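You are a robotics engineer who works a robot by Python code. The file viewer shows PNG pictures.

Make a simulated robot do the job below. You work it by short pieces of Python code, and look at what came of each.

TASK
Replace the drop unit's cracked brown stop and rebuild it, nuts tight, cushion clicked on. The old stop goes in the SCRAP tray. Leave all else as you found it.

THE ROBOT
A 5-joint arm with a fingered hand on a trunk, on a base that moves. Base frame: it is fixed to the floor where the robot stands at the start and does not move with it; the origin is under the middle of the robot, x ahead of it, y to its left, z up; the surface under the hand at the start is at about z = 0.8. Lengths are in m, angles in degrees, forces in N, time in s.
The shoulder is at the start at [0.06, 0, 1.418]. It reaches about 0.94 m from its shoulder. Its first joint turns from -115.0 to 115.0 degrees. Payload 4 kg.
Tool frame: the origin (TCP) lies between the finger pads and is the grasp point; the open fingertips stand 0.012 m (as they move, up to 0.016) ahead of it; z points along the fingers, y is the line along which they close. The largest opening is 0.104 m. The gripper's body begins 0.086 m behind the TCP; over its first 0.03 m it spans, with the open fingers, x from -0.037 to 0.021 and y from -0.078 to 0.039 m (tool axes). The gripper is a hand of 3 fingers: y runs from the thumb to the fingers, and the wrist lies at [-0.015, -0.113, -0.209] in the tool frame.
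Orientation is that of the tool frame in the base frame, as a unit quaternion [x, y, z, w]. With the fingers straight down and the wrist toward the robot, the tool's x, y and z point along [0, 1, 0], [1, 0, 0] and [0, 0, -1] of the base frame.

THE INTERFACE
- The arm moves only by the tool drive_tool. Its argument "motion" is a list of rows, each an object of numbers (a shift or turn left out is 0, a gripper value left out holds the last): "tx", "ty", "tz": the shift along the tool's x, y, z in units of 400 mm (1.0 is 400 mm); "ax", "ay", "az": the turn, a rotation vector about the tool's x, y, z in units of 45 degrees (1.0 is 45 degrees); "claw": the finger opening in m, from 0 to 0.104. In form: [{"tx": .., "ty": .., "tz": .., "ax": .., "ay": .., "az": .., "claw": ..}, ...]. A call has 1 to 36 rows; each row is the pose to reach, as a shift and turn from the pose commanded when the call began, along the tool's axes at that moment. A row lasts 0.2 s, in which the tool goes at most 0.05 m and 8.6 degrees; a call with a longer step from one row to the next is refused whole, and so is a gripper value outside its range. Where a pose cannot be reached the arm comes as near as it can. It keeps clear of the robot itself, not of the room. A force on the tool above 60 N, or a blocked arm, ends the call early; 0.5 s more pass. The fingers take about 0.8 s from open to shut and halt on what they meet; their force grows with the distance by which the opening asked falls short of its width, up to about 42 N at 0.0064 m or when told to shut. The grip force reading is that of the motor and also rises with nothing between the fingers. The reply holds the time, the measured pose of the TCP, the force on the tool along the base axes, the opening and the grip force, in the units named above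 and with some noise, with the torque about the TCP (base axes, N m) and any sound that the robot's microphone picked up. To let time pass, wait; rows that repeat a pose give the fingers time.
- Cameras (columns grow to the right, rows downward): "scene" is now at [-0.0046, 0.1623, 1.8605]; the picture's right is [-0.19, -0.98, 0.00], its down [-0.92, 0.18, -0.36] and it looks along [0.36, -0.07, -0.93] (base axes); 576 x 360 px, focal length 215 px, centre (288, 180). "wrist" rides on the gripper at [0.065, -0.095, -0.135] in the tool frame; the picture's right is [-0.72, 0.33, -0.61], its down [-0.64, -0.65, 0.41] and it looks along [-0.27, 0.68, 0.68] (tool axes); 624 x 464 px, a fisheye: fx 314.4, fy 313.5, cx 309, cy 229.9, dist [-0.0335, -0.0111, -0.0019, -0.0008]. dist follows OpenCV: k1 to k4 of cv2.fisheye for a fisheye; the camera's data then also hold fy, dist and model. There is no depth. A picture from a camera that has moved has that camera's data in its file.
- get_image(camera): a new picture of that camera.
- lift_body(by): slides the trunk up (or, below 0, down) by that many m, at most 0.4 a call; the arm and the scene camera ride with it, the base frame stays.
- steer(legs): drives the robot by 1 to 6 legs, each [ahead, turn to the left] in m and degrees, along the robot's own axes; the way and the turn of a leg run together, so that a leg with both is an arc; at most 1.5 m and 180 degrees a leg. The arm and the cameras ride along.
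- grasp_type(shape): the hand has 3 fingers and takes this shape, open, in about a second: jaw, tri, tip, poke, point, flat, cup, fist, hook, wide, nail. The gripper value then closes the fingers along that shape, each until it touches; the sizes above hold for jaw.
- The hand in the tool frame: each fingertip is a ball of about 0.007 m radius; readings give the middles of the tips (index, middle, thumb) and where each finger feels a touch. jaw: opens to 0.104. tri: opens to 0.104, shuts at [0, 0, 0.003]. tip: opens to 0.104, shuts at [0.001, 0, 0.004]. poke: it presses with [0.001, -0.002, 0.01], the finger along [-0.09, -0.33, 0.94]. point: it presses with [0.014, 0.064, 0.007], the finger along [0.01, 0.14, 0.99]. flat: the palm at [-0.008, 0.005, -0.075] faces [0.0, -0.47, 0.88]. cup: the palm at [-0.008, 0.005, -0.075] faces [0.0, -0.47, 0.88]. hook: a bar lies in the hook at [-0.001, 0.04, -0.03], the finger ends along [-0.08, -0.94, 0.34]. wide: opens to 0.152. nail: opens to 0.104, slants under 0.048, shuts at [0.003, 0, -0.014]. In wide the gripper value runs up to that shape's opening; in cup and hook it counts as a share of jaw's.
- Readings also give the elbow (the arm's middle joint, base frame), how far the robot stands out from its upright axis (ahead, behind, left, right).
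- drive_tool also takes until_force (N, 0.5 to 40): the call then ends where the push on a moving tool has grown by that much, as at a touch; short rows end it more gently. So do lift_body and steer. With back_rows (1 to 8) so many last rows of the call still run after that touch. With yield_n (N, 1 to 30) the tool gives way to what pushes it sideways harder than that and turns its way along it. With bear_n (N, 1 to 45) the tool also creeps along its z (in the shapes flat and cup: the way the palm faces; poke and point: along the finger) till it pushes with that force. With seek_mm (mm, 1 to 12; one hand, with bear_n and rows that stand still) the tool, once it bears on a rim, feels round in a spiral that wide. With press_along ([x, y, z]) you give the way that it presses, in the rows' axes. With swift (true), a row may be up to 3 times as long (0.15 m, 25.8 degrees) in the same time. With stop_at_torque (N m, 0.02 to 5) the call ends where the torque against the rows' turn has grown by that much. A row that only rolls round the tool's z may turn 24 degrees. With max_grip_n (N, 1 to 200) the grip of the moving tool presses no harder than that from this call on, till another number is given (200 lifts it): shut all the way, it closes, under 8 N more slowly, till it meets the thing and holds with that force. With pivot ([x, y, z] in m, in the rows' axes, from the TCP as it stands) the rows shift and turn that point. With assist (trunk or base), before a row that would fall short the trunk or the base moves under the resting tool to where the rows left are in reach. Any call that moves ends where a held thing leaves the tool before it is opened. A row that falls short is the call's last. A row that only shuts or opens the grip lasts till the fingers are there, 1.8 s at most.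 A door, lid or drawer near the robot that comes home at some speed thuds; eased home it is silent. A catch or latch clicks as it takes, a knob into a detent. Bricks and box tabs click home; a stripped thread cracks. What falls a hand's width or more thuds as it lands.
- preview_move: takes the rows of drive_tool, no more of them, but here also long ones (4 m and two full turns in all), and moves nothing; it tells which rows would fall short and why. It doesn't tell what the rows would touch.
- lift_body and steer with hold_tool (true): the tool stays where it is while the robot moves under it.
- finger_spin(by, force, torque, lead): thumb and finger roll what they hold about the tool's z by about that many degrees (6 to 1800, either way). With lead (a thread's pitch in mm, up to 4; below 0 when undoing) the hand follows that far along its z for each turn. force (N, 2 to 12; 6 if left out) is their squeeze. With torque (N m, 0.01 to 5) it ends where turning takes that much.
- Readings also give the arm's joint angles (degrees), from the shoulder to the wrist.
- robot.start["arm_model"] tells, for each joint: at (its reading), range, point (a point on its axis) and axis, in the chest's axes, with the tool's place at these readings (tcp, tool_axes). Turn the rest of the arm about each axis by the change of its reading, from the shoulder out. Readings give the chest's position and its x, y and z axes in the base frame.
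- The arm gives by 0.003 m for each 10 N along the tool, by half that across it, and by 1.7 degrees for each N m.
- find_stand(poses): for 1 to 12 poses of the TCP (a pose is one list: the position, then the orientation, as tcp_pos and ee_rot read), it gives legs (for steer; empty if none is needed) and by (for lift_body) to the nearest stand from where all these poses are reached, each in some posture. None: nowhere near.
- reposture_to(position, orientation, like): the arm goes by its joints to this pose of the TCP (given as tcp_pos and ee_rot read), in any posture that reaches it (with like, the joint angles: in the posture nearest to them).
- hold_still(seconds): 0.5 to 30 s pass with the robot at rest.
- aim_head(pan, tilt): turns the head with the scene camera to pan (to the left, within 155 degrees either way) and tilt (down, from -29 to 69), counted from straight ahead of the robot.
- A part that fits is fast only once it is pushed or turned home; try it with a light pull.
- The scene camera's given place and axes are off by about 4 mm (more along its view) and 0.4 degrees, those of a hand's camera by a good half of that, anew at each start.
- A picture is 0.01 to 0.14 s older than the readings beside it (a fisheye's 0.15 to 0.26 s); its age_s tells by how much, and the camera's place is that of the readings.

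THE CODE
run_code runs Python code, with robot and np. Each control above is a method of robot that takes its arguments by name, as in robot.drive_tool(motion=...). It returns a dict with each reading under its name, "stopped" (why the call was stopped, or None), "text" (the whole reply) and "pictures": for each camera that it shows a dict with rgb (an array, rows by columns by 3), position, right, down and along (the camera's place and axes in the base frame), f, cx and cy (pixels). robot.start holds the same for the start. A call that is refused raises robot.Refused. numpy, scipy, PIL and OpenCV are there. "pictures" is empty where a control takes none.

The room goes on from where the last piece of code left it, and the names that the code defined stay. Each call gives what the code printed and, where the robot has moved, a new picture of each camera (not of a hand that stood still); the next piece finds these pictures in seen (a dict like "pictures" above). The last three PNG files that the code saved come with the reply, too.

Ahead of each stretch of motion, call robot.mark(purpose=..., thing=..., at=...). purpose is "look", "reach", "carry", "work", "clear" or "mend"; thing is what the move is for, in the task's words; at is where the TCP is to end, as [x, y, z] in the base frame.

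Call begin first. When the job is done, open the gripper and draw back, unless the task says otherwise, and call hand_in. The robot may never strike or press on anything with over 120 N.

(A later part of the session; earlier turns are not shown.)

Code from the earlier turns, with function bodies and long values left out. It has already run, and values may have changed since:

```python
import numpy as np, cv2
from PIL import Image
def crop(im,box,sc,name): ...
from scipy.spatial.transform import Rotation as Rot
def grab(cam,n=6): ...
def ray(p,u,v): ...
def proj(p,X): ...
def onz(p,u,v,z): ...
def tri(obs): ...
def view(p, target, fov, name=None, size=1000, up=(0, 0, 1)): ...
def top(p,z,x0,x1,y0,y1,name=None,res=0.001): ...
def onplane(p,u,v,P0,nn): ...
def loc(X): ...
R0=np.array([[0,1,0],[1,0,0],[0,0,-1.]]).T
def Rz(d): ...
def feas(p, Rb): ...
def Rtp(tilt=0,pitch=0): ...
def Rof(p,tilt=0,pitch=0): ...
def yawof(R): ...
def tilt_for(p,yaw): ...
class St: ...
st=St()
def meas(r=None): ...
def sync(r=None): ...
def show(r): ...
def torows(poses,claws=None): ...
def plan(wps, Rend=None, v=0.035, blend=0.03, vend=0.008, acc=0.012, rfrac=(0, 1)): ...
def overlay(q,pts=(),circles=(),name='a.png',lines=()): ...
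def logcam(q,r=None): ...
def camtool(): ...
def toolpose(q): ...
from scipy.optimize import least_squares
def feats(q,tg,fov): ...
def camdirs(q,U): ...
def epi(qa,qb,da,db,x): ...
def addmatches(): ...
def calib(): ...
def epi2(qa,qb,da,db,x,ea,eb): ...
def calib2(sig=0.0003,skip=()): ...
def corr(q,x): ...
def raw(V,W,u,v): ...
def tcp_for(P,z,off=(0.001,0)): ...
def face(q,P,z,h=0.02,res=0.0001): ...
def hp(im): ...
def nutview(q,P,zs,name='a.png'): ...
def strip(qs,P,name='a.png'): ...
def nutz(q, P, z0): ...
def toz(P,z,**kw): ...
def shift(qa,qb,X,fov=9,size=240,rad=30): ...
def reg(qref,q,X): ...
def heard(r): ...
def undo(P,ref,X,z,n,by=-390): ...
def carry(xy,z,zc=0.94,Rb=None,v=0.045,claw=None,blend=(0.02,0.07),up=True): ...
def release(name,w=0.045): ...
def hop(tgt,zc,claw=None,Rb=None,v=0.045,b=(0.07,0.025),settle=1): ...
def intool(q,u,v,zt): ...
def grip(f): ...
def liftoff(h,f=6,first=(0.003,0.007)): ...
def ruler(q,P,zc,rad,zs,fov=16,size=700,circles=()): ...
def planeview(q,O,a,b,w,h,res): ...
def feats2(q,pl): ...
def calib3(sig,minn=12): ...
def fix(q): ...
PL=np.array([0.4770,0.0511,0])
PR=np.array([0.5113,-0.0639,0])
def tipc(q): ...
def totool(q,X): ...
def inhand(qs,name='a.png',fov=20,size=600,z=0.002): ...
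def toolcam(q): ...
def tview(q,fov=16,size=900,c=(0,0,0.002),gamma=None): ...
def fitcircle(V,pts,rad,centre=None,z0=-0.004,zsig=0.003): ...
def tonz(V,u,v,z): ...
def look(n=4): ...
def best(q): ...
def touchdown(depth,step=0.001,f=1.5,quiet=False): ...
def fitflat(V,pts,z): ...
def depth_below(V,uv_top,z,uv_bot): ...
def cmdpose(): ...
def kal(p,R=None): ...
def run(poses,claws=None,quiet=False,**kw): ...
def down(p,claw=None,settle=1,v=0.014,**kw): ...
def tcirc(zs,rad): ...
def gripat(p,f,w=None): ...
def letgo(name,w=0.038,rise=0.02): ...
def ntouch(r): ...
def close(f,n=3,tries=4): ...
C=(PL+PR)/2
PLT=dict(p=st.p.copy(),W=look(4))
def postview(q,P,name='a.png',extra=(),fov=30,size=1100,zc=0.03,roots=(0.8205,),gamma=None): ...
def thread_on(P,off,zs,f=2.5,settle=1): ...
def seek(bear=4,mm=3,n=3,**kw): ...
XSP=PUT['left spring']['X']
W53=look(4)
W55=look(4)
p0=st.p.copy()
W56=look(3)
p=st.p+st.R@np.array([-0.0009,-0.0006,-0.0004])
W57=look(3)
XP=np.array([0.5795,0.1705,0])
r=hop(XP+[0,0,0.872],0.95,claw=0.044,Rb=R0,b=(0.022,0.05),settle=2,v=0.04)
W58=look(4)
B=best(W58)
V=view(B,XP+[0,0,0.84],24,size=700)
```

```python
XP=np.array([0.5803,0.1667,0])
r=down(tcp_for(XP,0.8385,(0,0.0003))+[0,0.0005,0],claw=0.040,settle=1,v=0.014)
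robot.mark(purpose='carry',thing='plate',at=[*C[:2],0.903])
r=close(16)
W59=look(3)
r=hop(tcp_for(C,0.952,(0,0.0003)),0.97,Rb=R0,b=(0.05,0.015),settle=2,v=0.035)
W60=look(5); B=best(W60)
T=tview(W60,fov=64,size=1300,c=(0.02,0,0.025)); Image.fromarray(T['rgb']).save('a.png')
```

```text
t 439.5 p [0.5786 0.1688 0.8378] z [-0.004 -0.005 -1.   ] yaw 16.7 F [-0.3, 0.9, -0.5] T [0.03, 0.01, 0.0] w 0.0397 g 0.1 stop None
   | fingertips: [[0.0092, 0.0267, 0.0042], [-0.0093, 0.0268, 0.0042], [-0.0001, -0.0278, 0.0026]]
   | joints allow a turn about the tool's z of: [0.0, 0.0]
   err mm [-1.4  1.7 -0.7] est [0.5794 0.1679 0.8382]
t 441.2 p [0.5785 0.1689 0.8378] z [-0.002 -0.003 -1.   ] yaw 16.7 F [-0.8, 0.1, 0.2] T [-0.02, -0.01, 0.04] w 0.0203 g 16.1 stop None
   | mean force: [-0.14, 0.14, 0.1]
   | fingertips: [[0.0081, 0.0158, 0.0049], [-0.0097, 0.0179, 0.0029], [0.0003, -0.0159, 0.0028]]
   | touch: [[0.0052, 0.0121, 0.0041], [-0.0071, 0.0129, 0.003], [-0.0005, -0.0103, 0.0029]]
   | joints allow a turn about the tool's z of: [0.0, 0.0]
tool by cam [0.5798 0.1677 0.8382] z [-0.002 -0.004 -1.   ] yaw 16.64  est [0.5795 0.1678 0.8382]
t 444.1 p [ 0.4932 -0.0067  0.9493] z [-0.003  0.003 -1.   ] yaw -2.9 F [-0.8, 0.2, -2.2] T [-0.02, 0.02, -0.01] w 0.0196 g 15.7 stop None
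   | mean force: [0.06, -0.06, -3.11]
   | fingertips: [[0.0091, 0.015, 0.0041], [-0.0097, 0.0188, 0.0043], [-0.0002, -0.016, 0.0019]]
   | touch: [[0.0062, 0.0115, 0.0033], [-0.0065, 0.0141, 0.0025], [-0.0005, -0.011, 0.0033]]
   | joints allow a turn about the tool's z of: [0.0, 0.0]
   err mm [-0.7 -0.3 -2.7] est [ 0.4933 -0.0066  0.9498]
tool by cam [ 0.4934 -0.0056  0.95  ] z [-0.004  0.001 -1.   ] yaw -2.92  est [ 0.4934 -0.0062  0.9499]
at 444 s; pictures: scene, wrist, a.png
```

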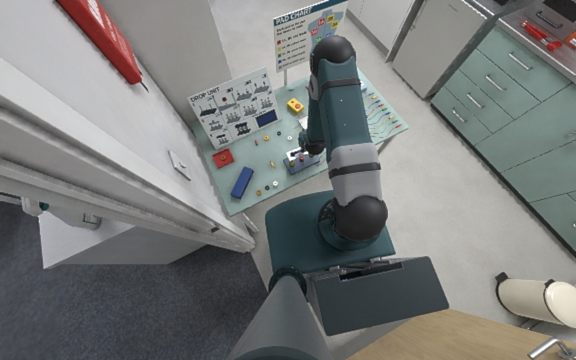

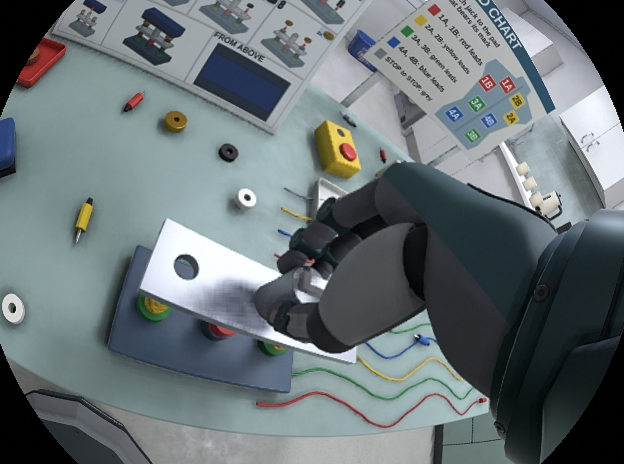

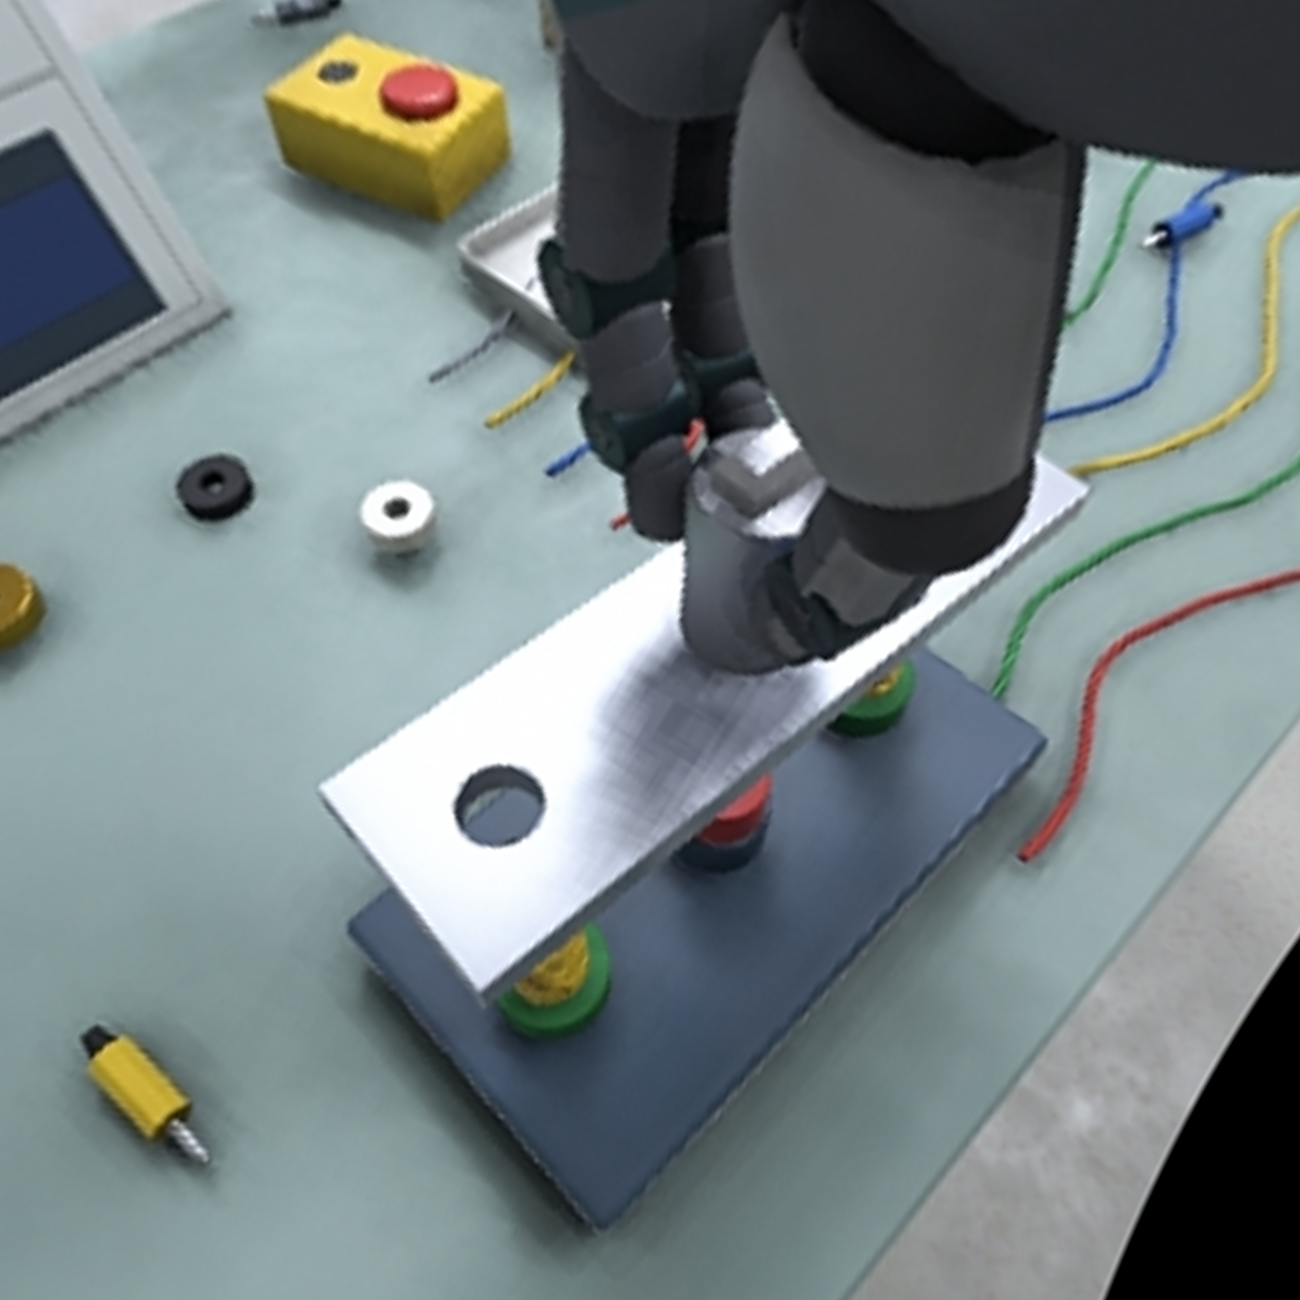

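```python
Tp=tview(PLT['W'],fov=60,size=900,c=(0.02,0,0.02)); Bp=best(PLT['W'])
ref=[Bp['tp']+Bp['tR']@tonz(Tp,*uv,Bp['tp'][2]-0.8735) for uv in [(211,579),(341,735),(777,328),(347,587)]]
print(np.round(ref,4),np.linalg.norm(ref[0]-ref[1]),np.linalg.norm(ref[1]-ref[2]))
PM=np.array([[0.0238,0.080,0],[-0.0238,0.080,0],[-0.0238,-0.080,0],[0,0.06,0],[0,0,0.0395]])
def platefit(T,B,uv,sig=(1.5,1.5,1.5,1.0,4)):
    def res(x):
        R=Rz(16.7)@Rot.from_rotvec(x[3:]).as_matrix(); W=PM[:len(uv)]@R.T+x[:3]
        U=proj(T,(W-B['tp'])@B['tR']); return np.r_[((U-np.array(uv))/np.array(sig[:len(uv)])[:,None]).ravel(),(x[2]-(B['tp'][2]-0.030))/0.0007]
    s=least_squares(res,[*B['tp'][:2],B['tp'][2]-0.03,0,0,0],x_scale=[1e-3]*3+[0.01]*3); R=Rz(16.7)@Rot.from_rotvec(s.x[3:]).as_matrix()
    HL=s.x[:3]+R@[0,0.06,-0.008]; HR=s.x[:3]+R@[0,-0.06,-0.008]
    print('centre',np.round(s.x[:3],4),'rot deg',np.round(np.degrees(s.x[3:]),2),'res',np.round(s.fun,1))
    print('hole L - post',np.round((HL-PL)*1000,1),' hole R - post',np.round((HR-PR)*1000,1)); return s.x,R
xp,Rp=platefit(T,B,[(319,791),(483,992),(1089,490),(500,805),(760,482)])
print('post yaw',np.degrees(np.arctan2((PR-PL)[0],-(PR-PL)[1])))
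```

```text
[[ 0.494   0.0773  0.8736]
 [ 0.4476  0.0644  0.8735]
 [ 0.4934 -0.0915  0.8734]
 [ 0.4774  0.0501  0.8735]] 0.04810012701494309 0.16251059606190965
centre [ 0.493  -0.0064  0.9213] rot deg [ 2.65  3.64 -2.69] res [ 2.4 -2.6  1.9 -1.8 -0.4  0.4 -2.9  3.6  0.2 -2.   2. ]
hole L - post [1.00e+00 9.00e-01 9.16e+02]  hole R - post [-4.400e+00 -5.000e-01  9.106e+02]
post yaw 16.607783254112015
at 444 s; pictures: none, as the robot has not moved
```

```python
ref=np.array(ref); c0=(ref[0]+ref[2])/2
PM=np.vstack([(ref-c0)@Rz(16.37),[0,0,0.0395]]); PM[:4,2]=0; print(np.round(PM,4))
xp,Rp=platefit(T,B,[(319,791),(483,992),(1089,490),(500,805),(760,482)])
xp2,_=platefit(T,B,[(319,791),(483,992),(1089,490),(500,805)])
cs=[(totool(B,xp[:3]+Rp@[0,0,z]),0.013,B['tR'].T@Rp[:,2]) for z in (0,0.0395)]
T2_=tview(W60,fov=24,size=800,c=(0,0,0.01)); overlay(T2_,circles=cs,name='a.png');
```

```text
[[ 0.0241  0.0809  0.    ]
 [-0.024   0.0816  0.    ]
 [-0.0241 -0.0809  0.    ]
 [ 0.0005  0.0594  0.    ]
 [ 0.      0.      0.0395]]
centre [ 0.4937 -0.0068  0.9198] rot deg [ 2.81  4.19 -2.49] res [ 1.4 -0.7 -1.   1.8 -0.6  0.1  0.2 -0.5 -0.3 -1.7 -0.1]
hole L - post [1.400e+00 4.000e-01 9.147e+02]  hole R - post [-3.70e+00 -8.00e-01  9.09e+02]
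centre [ 0.4933 -0.0067  0.9203] rot deg [ 3.68  6.03 -2.21] res [ 0.9  0.4 -1.   0.9 -0.5  0.1  0.4 -0.9  0.7]
hole L - post [5.000e-01 5.000e-01 9.161e+02]  hole R - post [-4.200e+00 -6.000e-01  9.087e+02]
at 444 s; pictures: a.png
```

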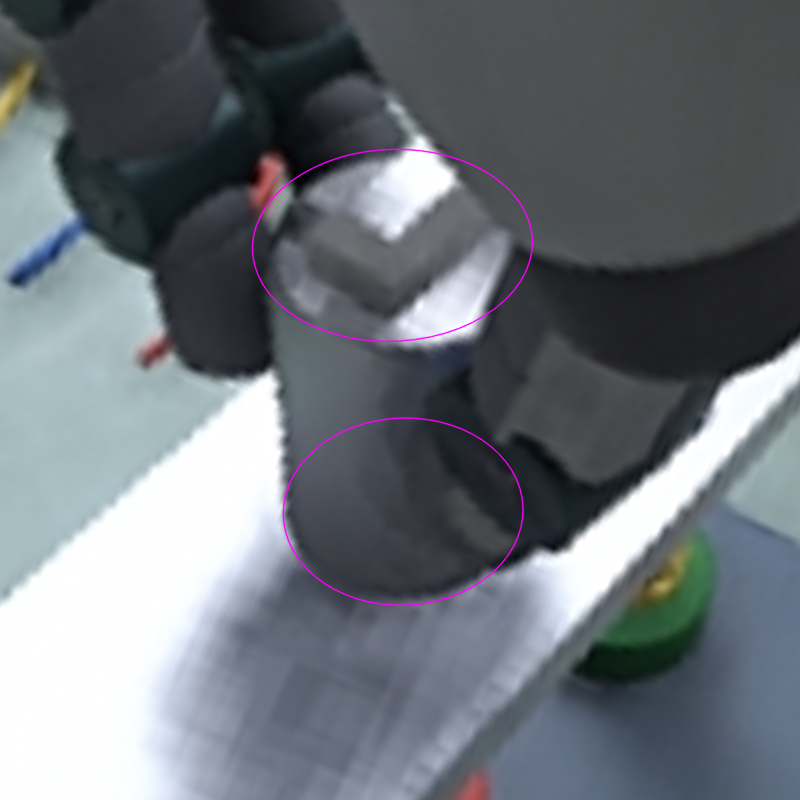

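```python
pl_t=B['tR'].T@(xp[:3]-B['tp']); pl_R=B['tR'].T@Rp
dR=B['tR']@st.R.T
def platepose(zc,tilt,pitch):
    p=C+[0,0,zc+0.03]
    for i in range(3):
        R=Rof(p,tilt,pitch); p=C+[0,0,zc]-dR@R@pl_t
    return p,R
p,R=platepose(0.915,-1.9,2.5); Rw=dR@R@pl_R
print(p,np.round(Rot.from_matrix(Rz(16.6).T@Rw).as_rotvec(degrees=True),2))
ps=[platepose(0.9195,-1.0,1.3)]+[platepose(z,-1.9,2.5) for z in (0.918,0.916,0.914,0.912,0.909,0.906,0.902,0.902)]
r=run(ps,until_force=3)
W61=look(4); B1=best(W61)
T=tview(W61,fov=64,size=1300,c=(0.02,0,0.025)); Image.fromarray(T['rgb']).save('a.png')
```

```text
[ 0.49247081 -0.00475693  0.94500967] [0.17 2.42 0.37]
t 446.2 p [ 0.4949 -0.0043  0.934 ] z [ 0.044 -0.033 -0.999] yaw 0.0 F [0.7, -0.1, -2.4] T [-0.01, 0.04, 0.0] w 0.0194 g 15.9 stop None
   | fingertips: [[0.0091, 0.015, 0.0041], [-0.0089, 0.0179, 0.0027], [-0.0002, -0.016, 0.0019]]
   | touch: [[0.0054, 0.0107, 0.0036], [-0.0065, 0.0139, 0.0035], [-0.0009, -0.0102, 0.0033]]
   | joints allow a turn about the tool's z of: [0.0, 0.0]
   err mm [2.4 0.5 2. ] est [ 0.4935 -0.0046  0.9329]
tool by cam [ 0.4951 -0.0059  0.9344] z [ 0.046 -0.033 -0.998] yaw -0.09  est [ 0.494  -0.0049  0.9333]
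at 446 s; pictures: scene, wrist, a.png
```

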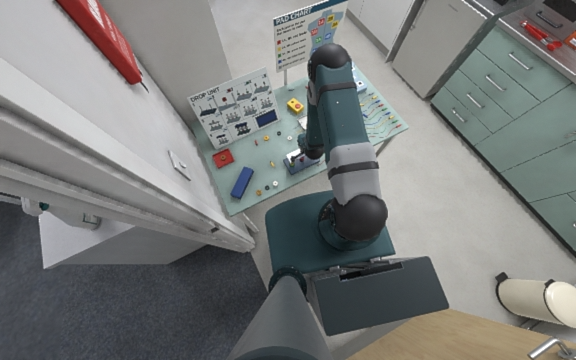

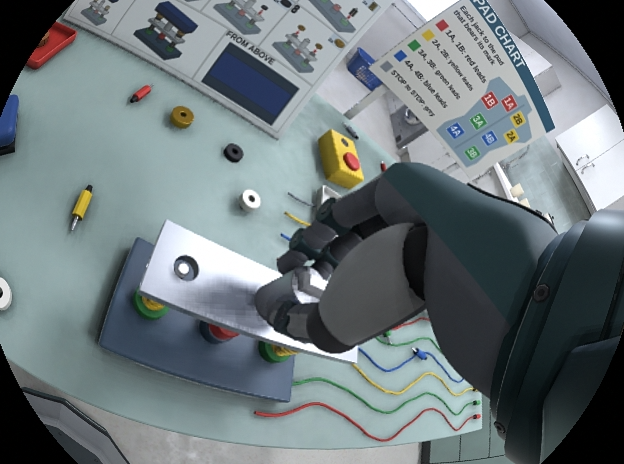

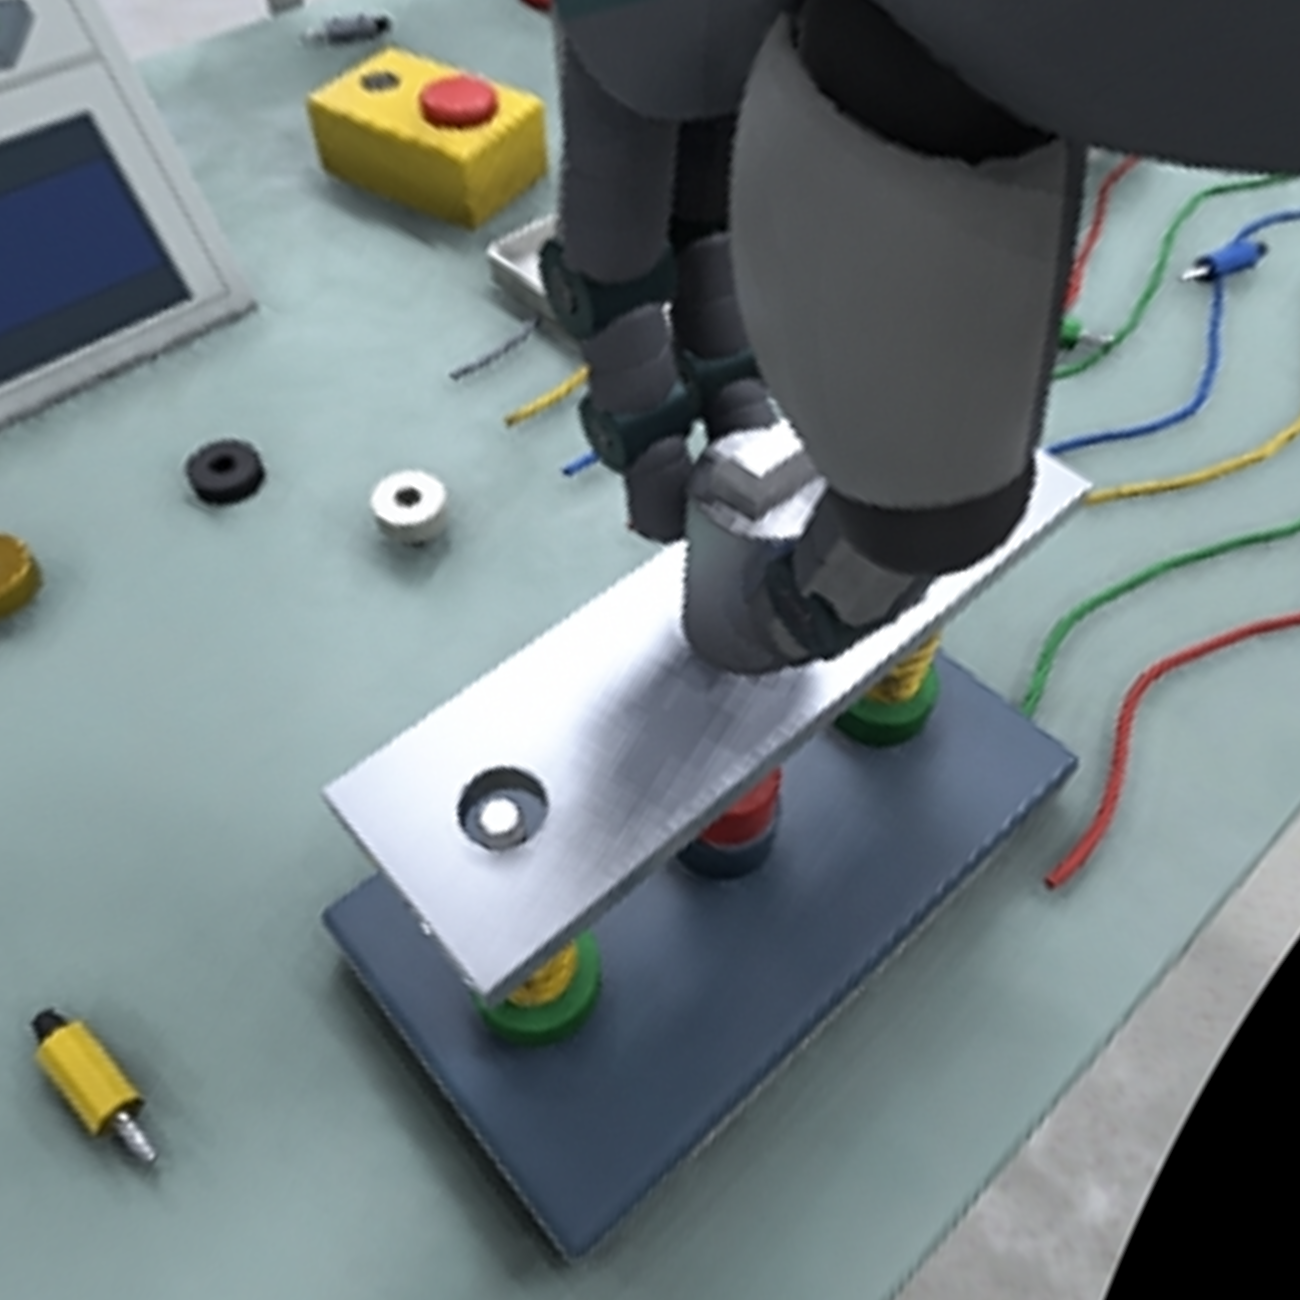

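```python
p0=st.p.copy()
ps=[(np.array([p0[0]-0.0008*min(1,(i+1)/2),p0[1],z]),st.R) for i,z in enumerate((0.929,0.924,0.919,0.914,0.910,0.9075,0.9075))]
r=run(ps,until_force=4)
W62=look(5); B2=best(W62)
T=tview(W62,fov=64,size=1300,c=(0.02,0,0.025)); Image.fromarray(T['rgb']).save('a.png')
def plateview(B,name,z=0.8735):
    im=top(B,z,0.43,0.55,-0.10,0.09,None,0.00016); 
    def px(X): return (int(round((0.09-X[1])/0.00016)),int(round((0.55-X[0])/0.00016)))
    for X in (PL,PR): cv2.circle(im,px(X),50,(255,0,255),1); cv2.circle(im,px(X),25,(255,0,255),1)
    cv2.polylines(im,[np.array([px(ref[0]),px(ref[1]),px(ref[2]),px(ref[0]+ref[2]-ref[1])])],True,(255,0,255),1)
    Image.fromarray(im).save(name)
plateview(B2,'b.png',z=B2['tp'][2]-0.030)
```

```text
t 447.9 p [ 0.494  -0.0044  0.9073] z [ 0.044 -0.033 -0.999] yaw 0.0 F [-0.5, 1.3, -2.7] T [0.03, 0.03, 0.0] w 0.0199 g 15.8 stop None
   | fingertips: [[0.0076, 0.015, 0.0033], [-0.0094, 0.0173, 0.0028], [-0.0002, -0.016, 0.0019]]
   | touch: [[0.0049, 0.0109, 0.002], [-0.007, 0.0137, 0.0034], [-0.0015, -0.0107, 0.0036]]
   | joints allow a turn about the tool's z of: [0.0, 0.0]
   err mm [ 0.8  0.5 -0.2] est [ 0.4932 -0.0049  0.9075]
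tool by cam [ 0.4939 -0.005   0.9078] z [ 0.045 -0.032 -0.998] yaw 0.0  est [ 0.4932 -0.0049  0.9075]
at 448 s; pictures: scene, wrist, a.png, b.png
```

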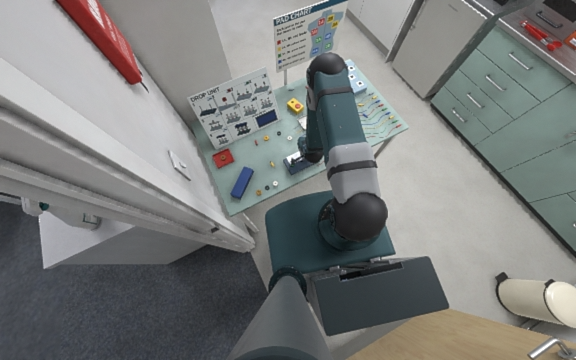

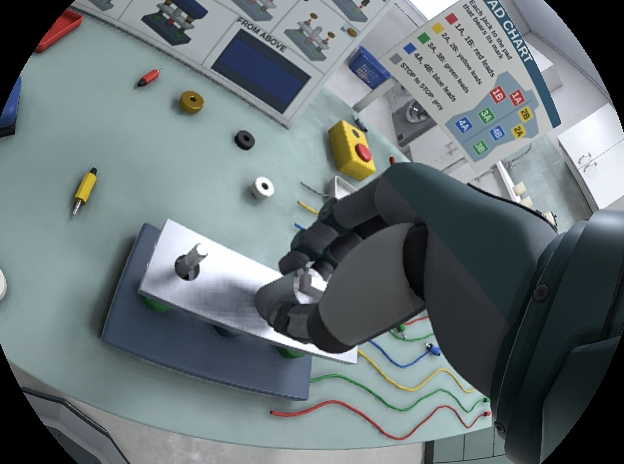

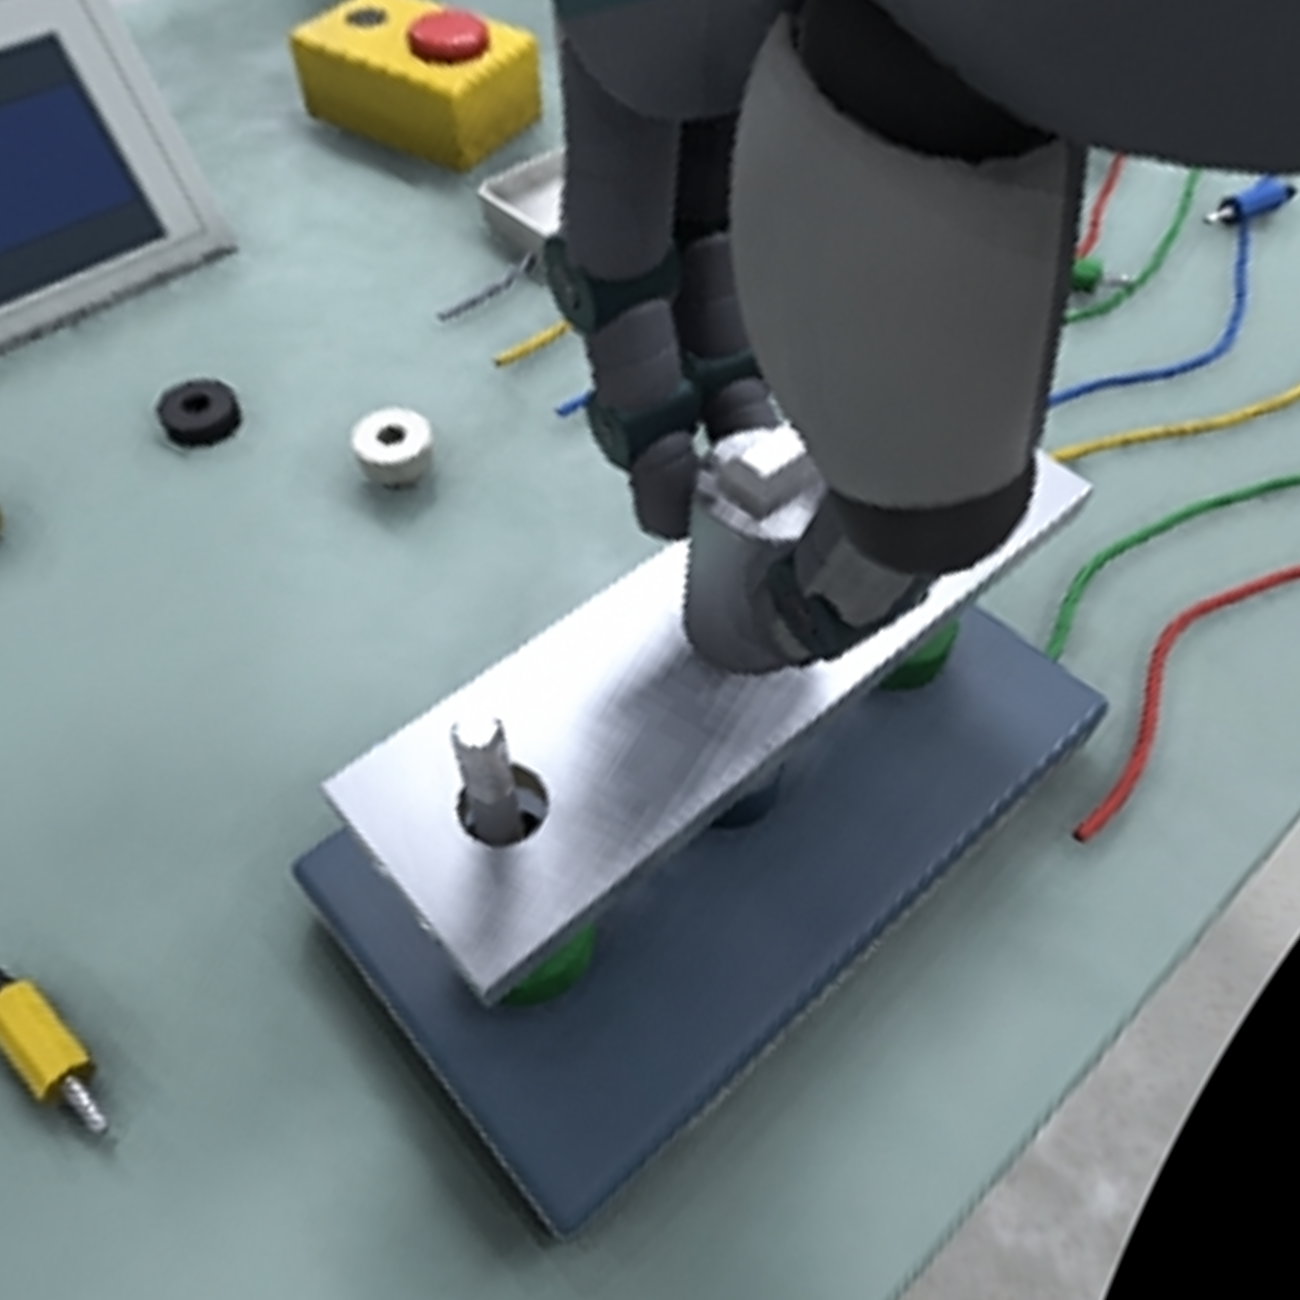

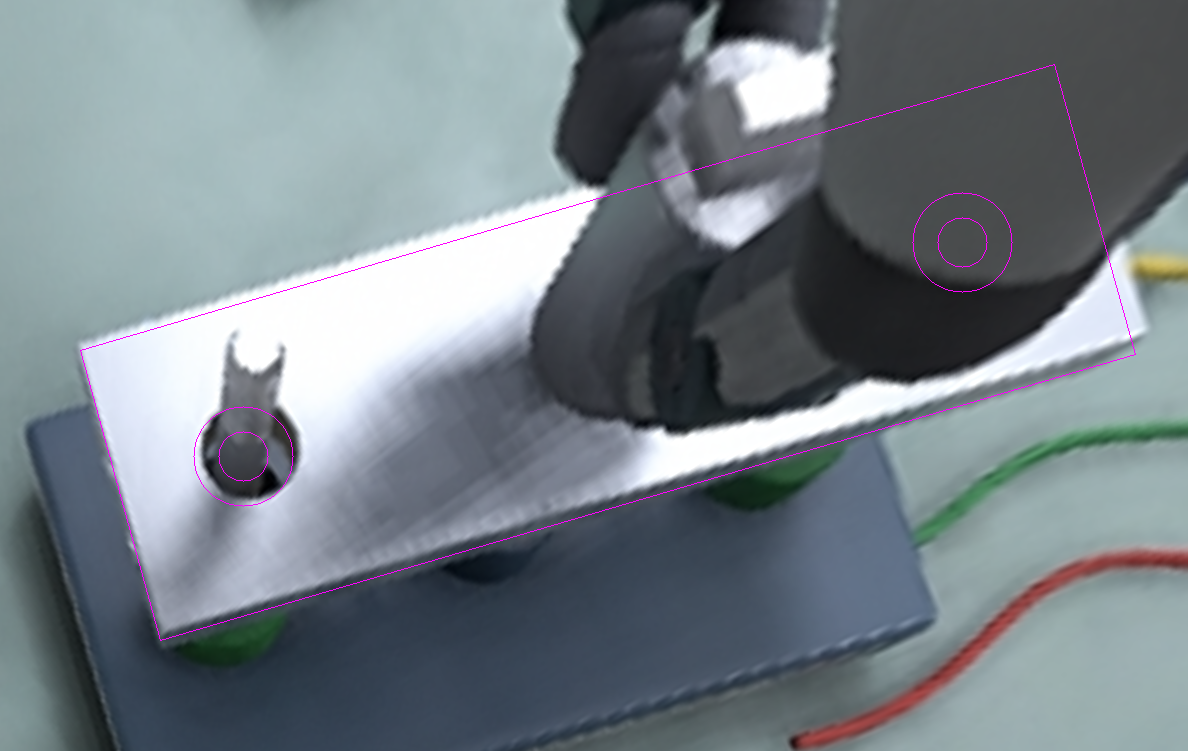

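```python
xq,Rq=platefit(T,B2,[(324,789),(486,996),(1093,487),(503,803),(766,482)])
print(B2['tp'])
Tb=view(B2,PL+[0,0,0.89],14,size=800); overlay(Tb,circles=[(PL+[0,0,0.9063],0.003),(PL+[0,0,xq[2]],0.004)],name='a.png');
```

```text
centre [ 0.4951 -0.0072  0.8778] rot deg [-1.03 -0.14  0.16] res [ 0.4 -1.  -0.4 -0.1 -0.3 -0.1  0.2  1.  -0.1 -0.6  0.4]
hole L - post [ 8.000e-01 -1.000e+00  8.687e+02]  hole R - post [  1.3  -0.9 870.9]
[ 0.49317744 -0.00494814  0.9075    ]
at 448 s; pictures: a.png
```

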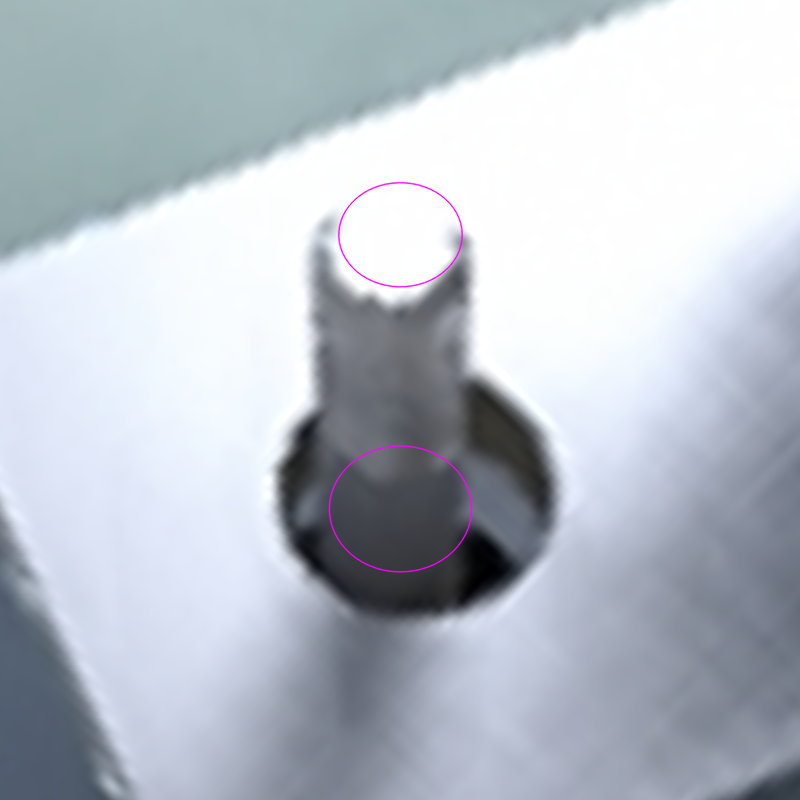

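```python
p0=st.p+[-0.0014,0.0013,0]
ps=[(p0-[0,0,0.001*i],st.R) for i in range(1,10)]
r=run(ps,until_force=3.2)
W63=look(5); B3=best(W63)
T=tview(W63,fov=64,size=1300,c=(0.02,0,0.025)); Image.fromarray(T['rgb']).save('a.png')
Tb=view(B3,PL+[0,0,0.89],14,size=800); overlay(Tb,circles=[(PL+[0,0,0.9063],0.003),(PL+[0,0,0.8735],0.004),(PL+[0,0,0.8735],0.008)],name='b.png');
```

```text
t 450.1 p [ 0.4934 -0.004   0.9036] z [ 0.044 -0.033 -0.999] yaw 0.0 F [0.1, 0.0, -1.6] T [0.01, 0.05, -0.03] w 0.0198 g 16.1 stop stopped in row 9: the force on the tool changed by as much as was asked; the commanded pose now lies on the row's line, as far along as the tool got
   | fingertips: [[0.0089, 0.0146, 0.0025], [-0.0091, 0.018, 0.0031], [-0.0002, -0.016, 0.0019]]
   | touch: [[0.0056, 0.011, 0.0032], [-0.007, 0.0141, 0.0033], [-0.001, -0.0116, 0.0032]]
   | joints allow a turn about the tool's z of: [0.0, 0.0]
   | stopped in row 9: the force on the tool changed by as much as was asked; the commanded pose now lies on the row's line, as far along as the tool got
   err mm [ 1.6 -0.4  5.1] est [ 0.4918 -0.0036  0.9036]
tool by cam [ 0.4929 -0.0048  0.9031] z [ 0.046 -0.031 -0.998] yaw 0.02  est [ 0.4923 -0.0042  0.9032]
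at 450 s; pictures: scene, wrist, a.png, b.png
```

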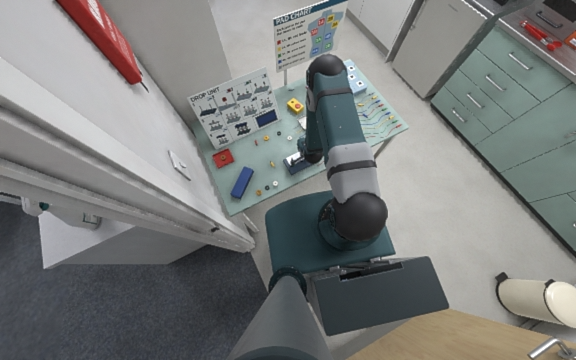

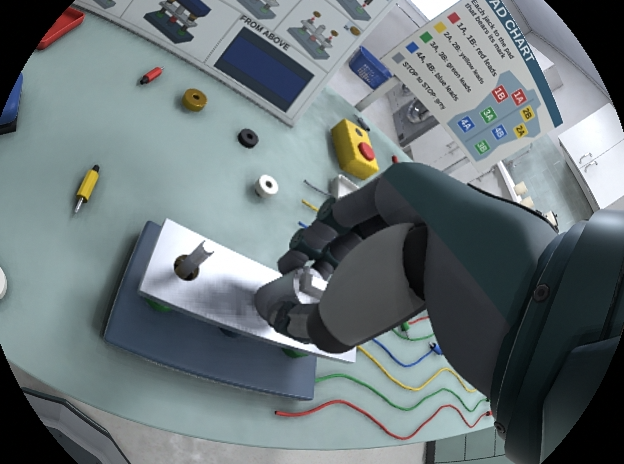

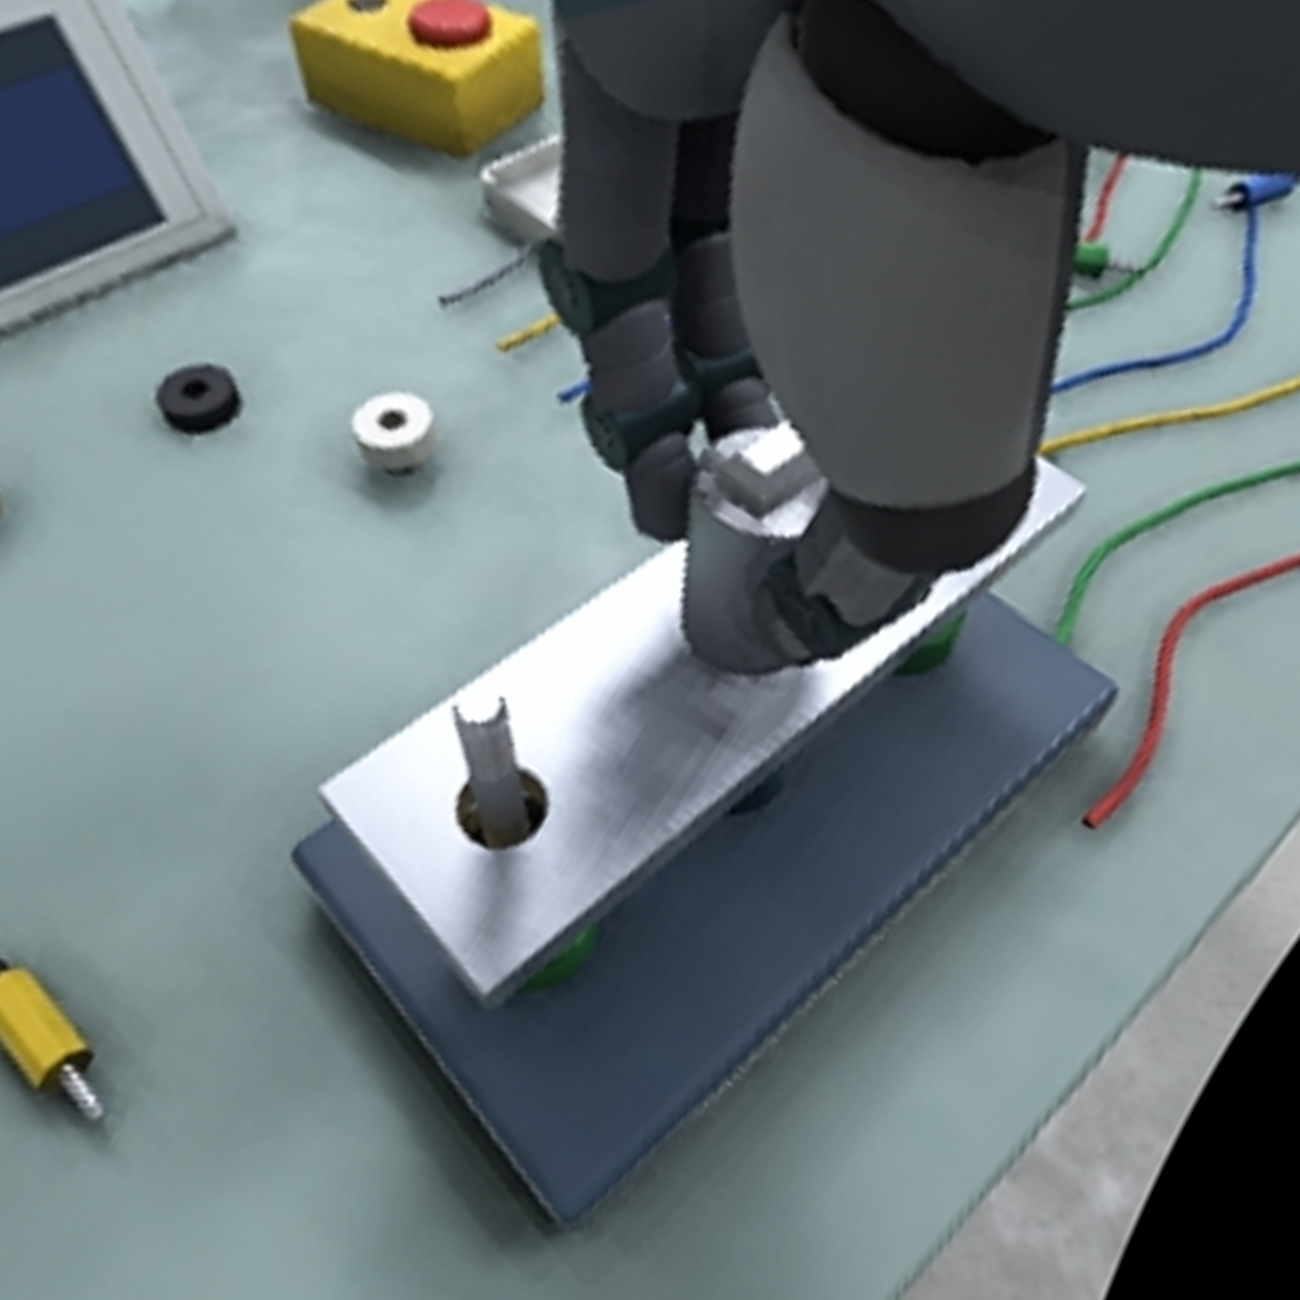

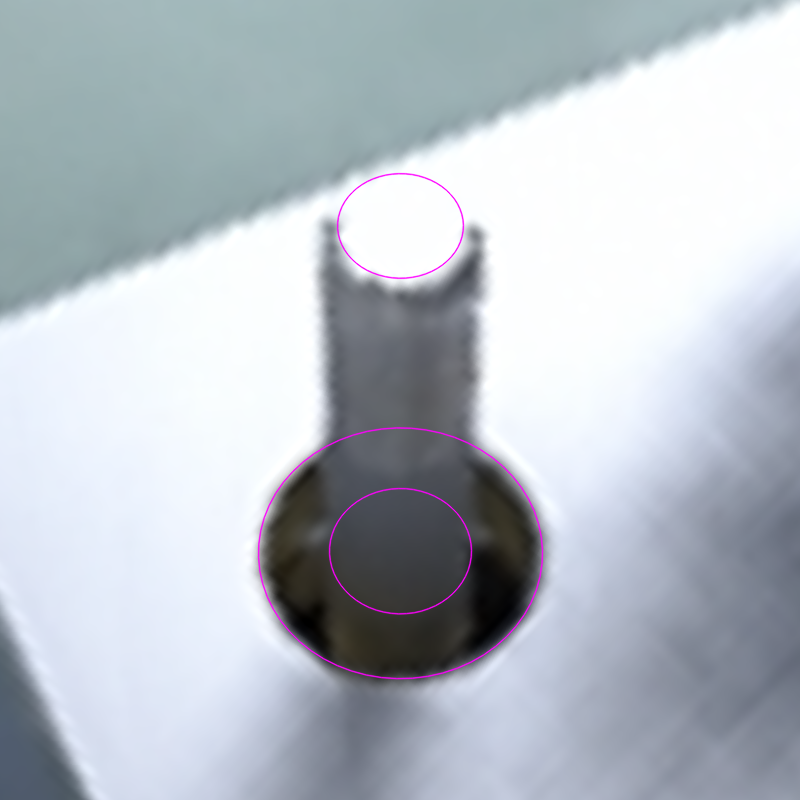

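```python
xq,Rq=platefit(T,B3,[(319,793),(486,996),(1085,489),(502,807),(766,480)])
B53=best(W53); XBL=onz(B53,210.5,259.5,0.8155)
V=view(B53,XBL,12,size=500); a=overlay(V,circles=[(XBL,0.012)],name='tmp.bmp')
robot.mark(purpose='clear',thing='plate',at=[*C[:2],0.95])
p=st.p-[0,0,0.0006]
r=run([(p,st.R)]*4,[None,0.024,0.03,0.042])
W64=look(4); B4=best(W64); plateview(B4,'b.png')
robot.mark(purpose='reach',thing='left bush',at=[*XBL[:2],0.8165])
r=hop(tcp_for(XBL,0.836,(0,0)),0.955,claw=0.038,Rb=R0,b=(0.025,0.05),settle=2,v=0.04)
W65=look(4); B=best(W65)
V=view(B,XBL,20,size=700); overlay(V,circles=[(XBL,0.012)],name='a.png');
```

```text
centre [ 0.4941 -0.0057  0.8734] rot deg [0.32 1.05 0.99] res [ 1.2 -0.6 -0.2  1.5 -0.3  0.3 -0.2 -0.7 -1.  -0.9  0.3]
hole L - post [-1.300e+00  4.000e-01  8.657e+02]  hole R - post [  0.9   1.  865. ]
t 451.9 p [ 0.4936 -0.0041  0.9035] z [ 0.044 -0.033 -0.999] yaw 0.0 F [-0.2, -1.1, -0.9] T [0.04, 0.0, -0.02] w 0.0419 g 0.0 stop None
   | mean force: [0.11, 0.04, 0.0]
   | fingertips: [[0.009, 0.0282, 0.0026], [-0.0085, 0.0288, 0.0035], [-0.0014, -0.0297, 0.0028]]
   | joints allow a turn about the tool's z of: [0.0, 0.0]
   err mm [1.3 0.1 0.9] est [ 0.4927 -0.0042  0.903 ]
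tool by cam [ 0.4931 -0.0048  0.9029] z [ 0.048 -0.031 -0.998] yaw 0.05  est [ 0.4928 -0.0043  0.903 ]
t 454.8 p [0.387  0.1567 0.8339] z [-0.004 -0.002 -1.   ] yaw 23.3 F [-0.1, -0.3, 0.9] T [0.02, 0.0, 0.0] w 0.0358 g 0.1 stop None
   | mean force: [-0.07, -0.16, -0.04]
   | fingertips: [[0.0074, 0.0258, 0.0041], [-0.0074, 0.0262, 0.0039], [0.0003, -0.0266, 0.003]]
   | joints allow a turn about the tool's z of: [0.0, 0.0]
   err mm [-1.5 -0.  -2.1] est [0.3873 0.1567 0.8344]
tool by cam [0.3867 0.1577 0.8353] z [-0.003 -0.003 -1.   ] yaw 23.32  est [0.3871 0.1572 0.8348]
at 455 s; pictures: scene, wrist, b.png, a.png
```

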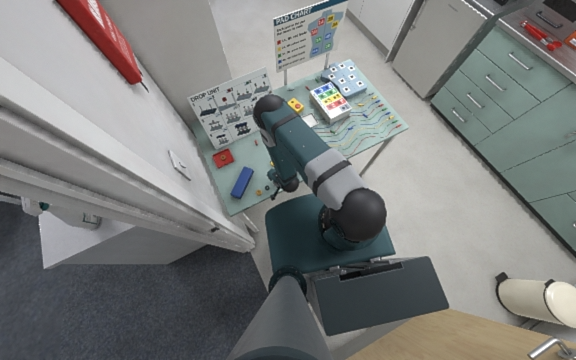

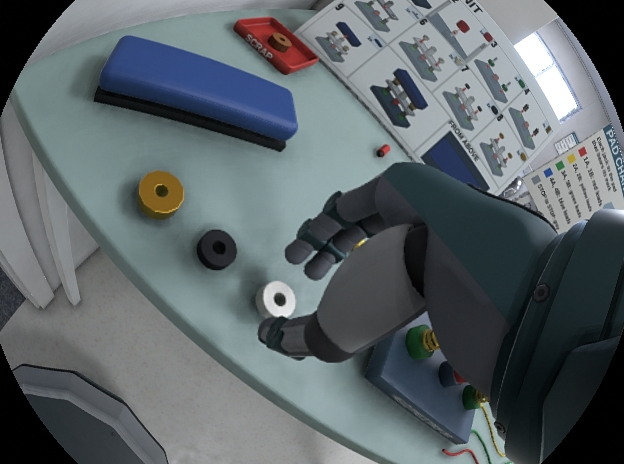

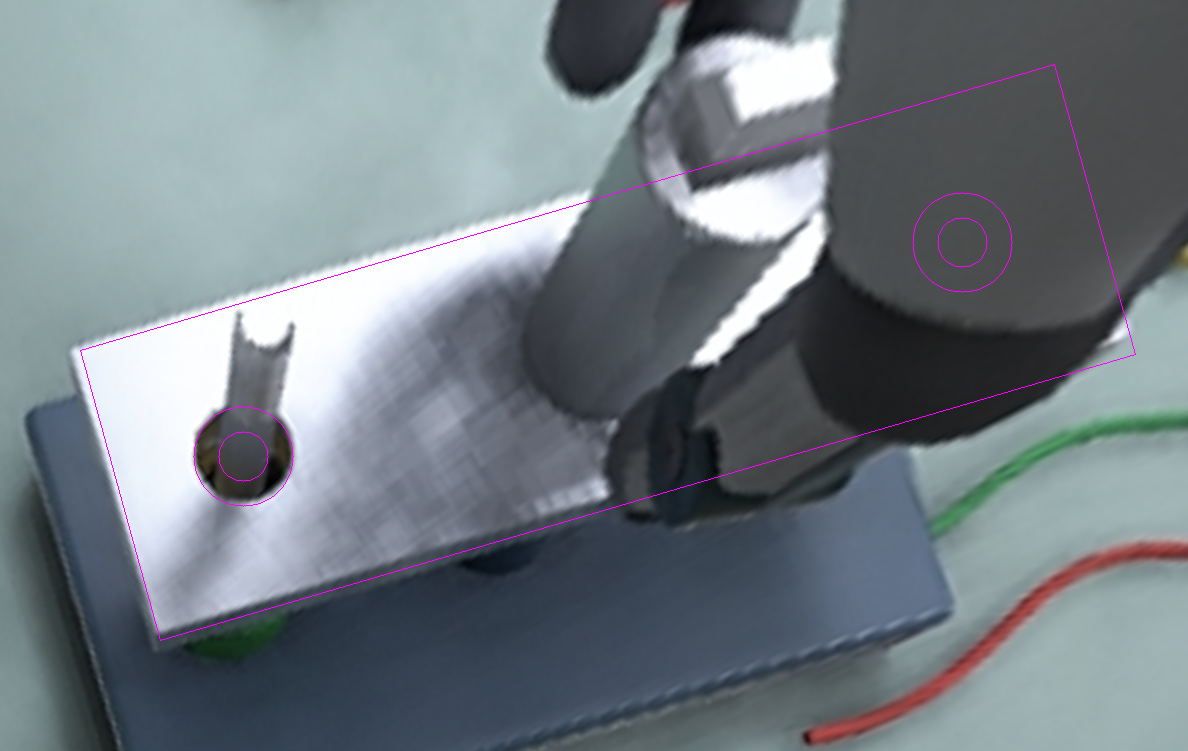

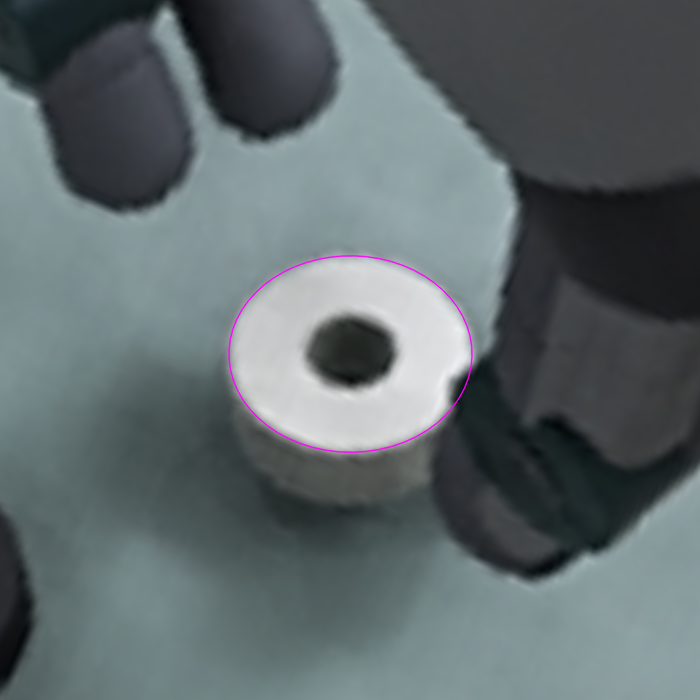

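```python
q=look(4); Image.fromarray(q['rgb']).resize((1248,928)).save('w.png')
s=grab('scene',4); Image.fromarray(s['rgb']).resize((1152,720)).save('s.png')
B=best(q); T=tview(q,fov=34,size=900,c=(0,0,0.015)); nn=B['tR'].T@[0,0,1.]
X=np.array([XBL[0],XBL[1],0]); print(XBL, totool(B,X+[0,0,0.8155]))
overlay(T,circles=[(totool(B,X+[0,0,0.8155]),0.012,nn),(totool(B,X+[0,0,0.8155]),0.0045,nn)],name='a.png')
show(st.last)
```

```text
tool by cam [0.3867 0.1577 0.8352] z [-0.003 -0.003 -1.   ] yaw 23.32  est [0.3871 0.1572 0.8348]
[0.38847517 0.15672862 0.8155    ] [-0.00093105  0.00120446  0.01925501]
t 454.8 p [0.387  0.1567 0.8339] z [-0.004 -0.002 -1.   ] yaw 23.3 F [-0.1, -0.3, 0.9] T [0.02, 0.0, 0.0] w 0.0358 g 0.1 stop None
   | mean force: [-0.07, -0.16, -0.04]
   | fingertips: [[0.0074, 0.0258, 0.0041], [-0.0074, 0.0262, 0.0039], [0.0003, -0.0266, 0.003]]
   | joints allow a turn about the tool's z of: [0.0, 0.0]
at 455 s; pictures: w.png, s.png, a.png
```

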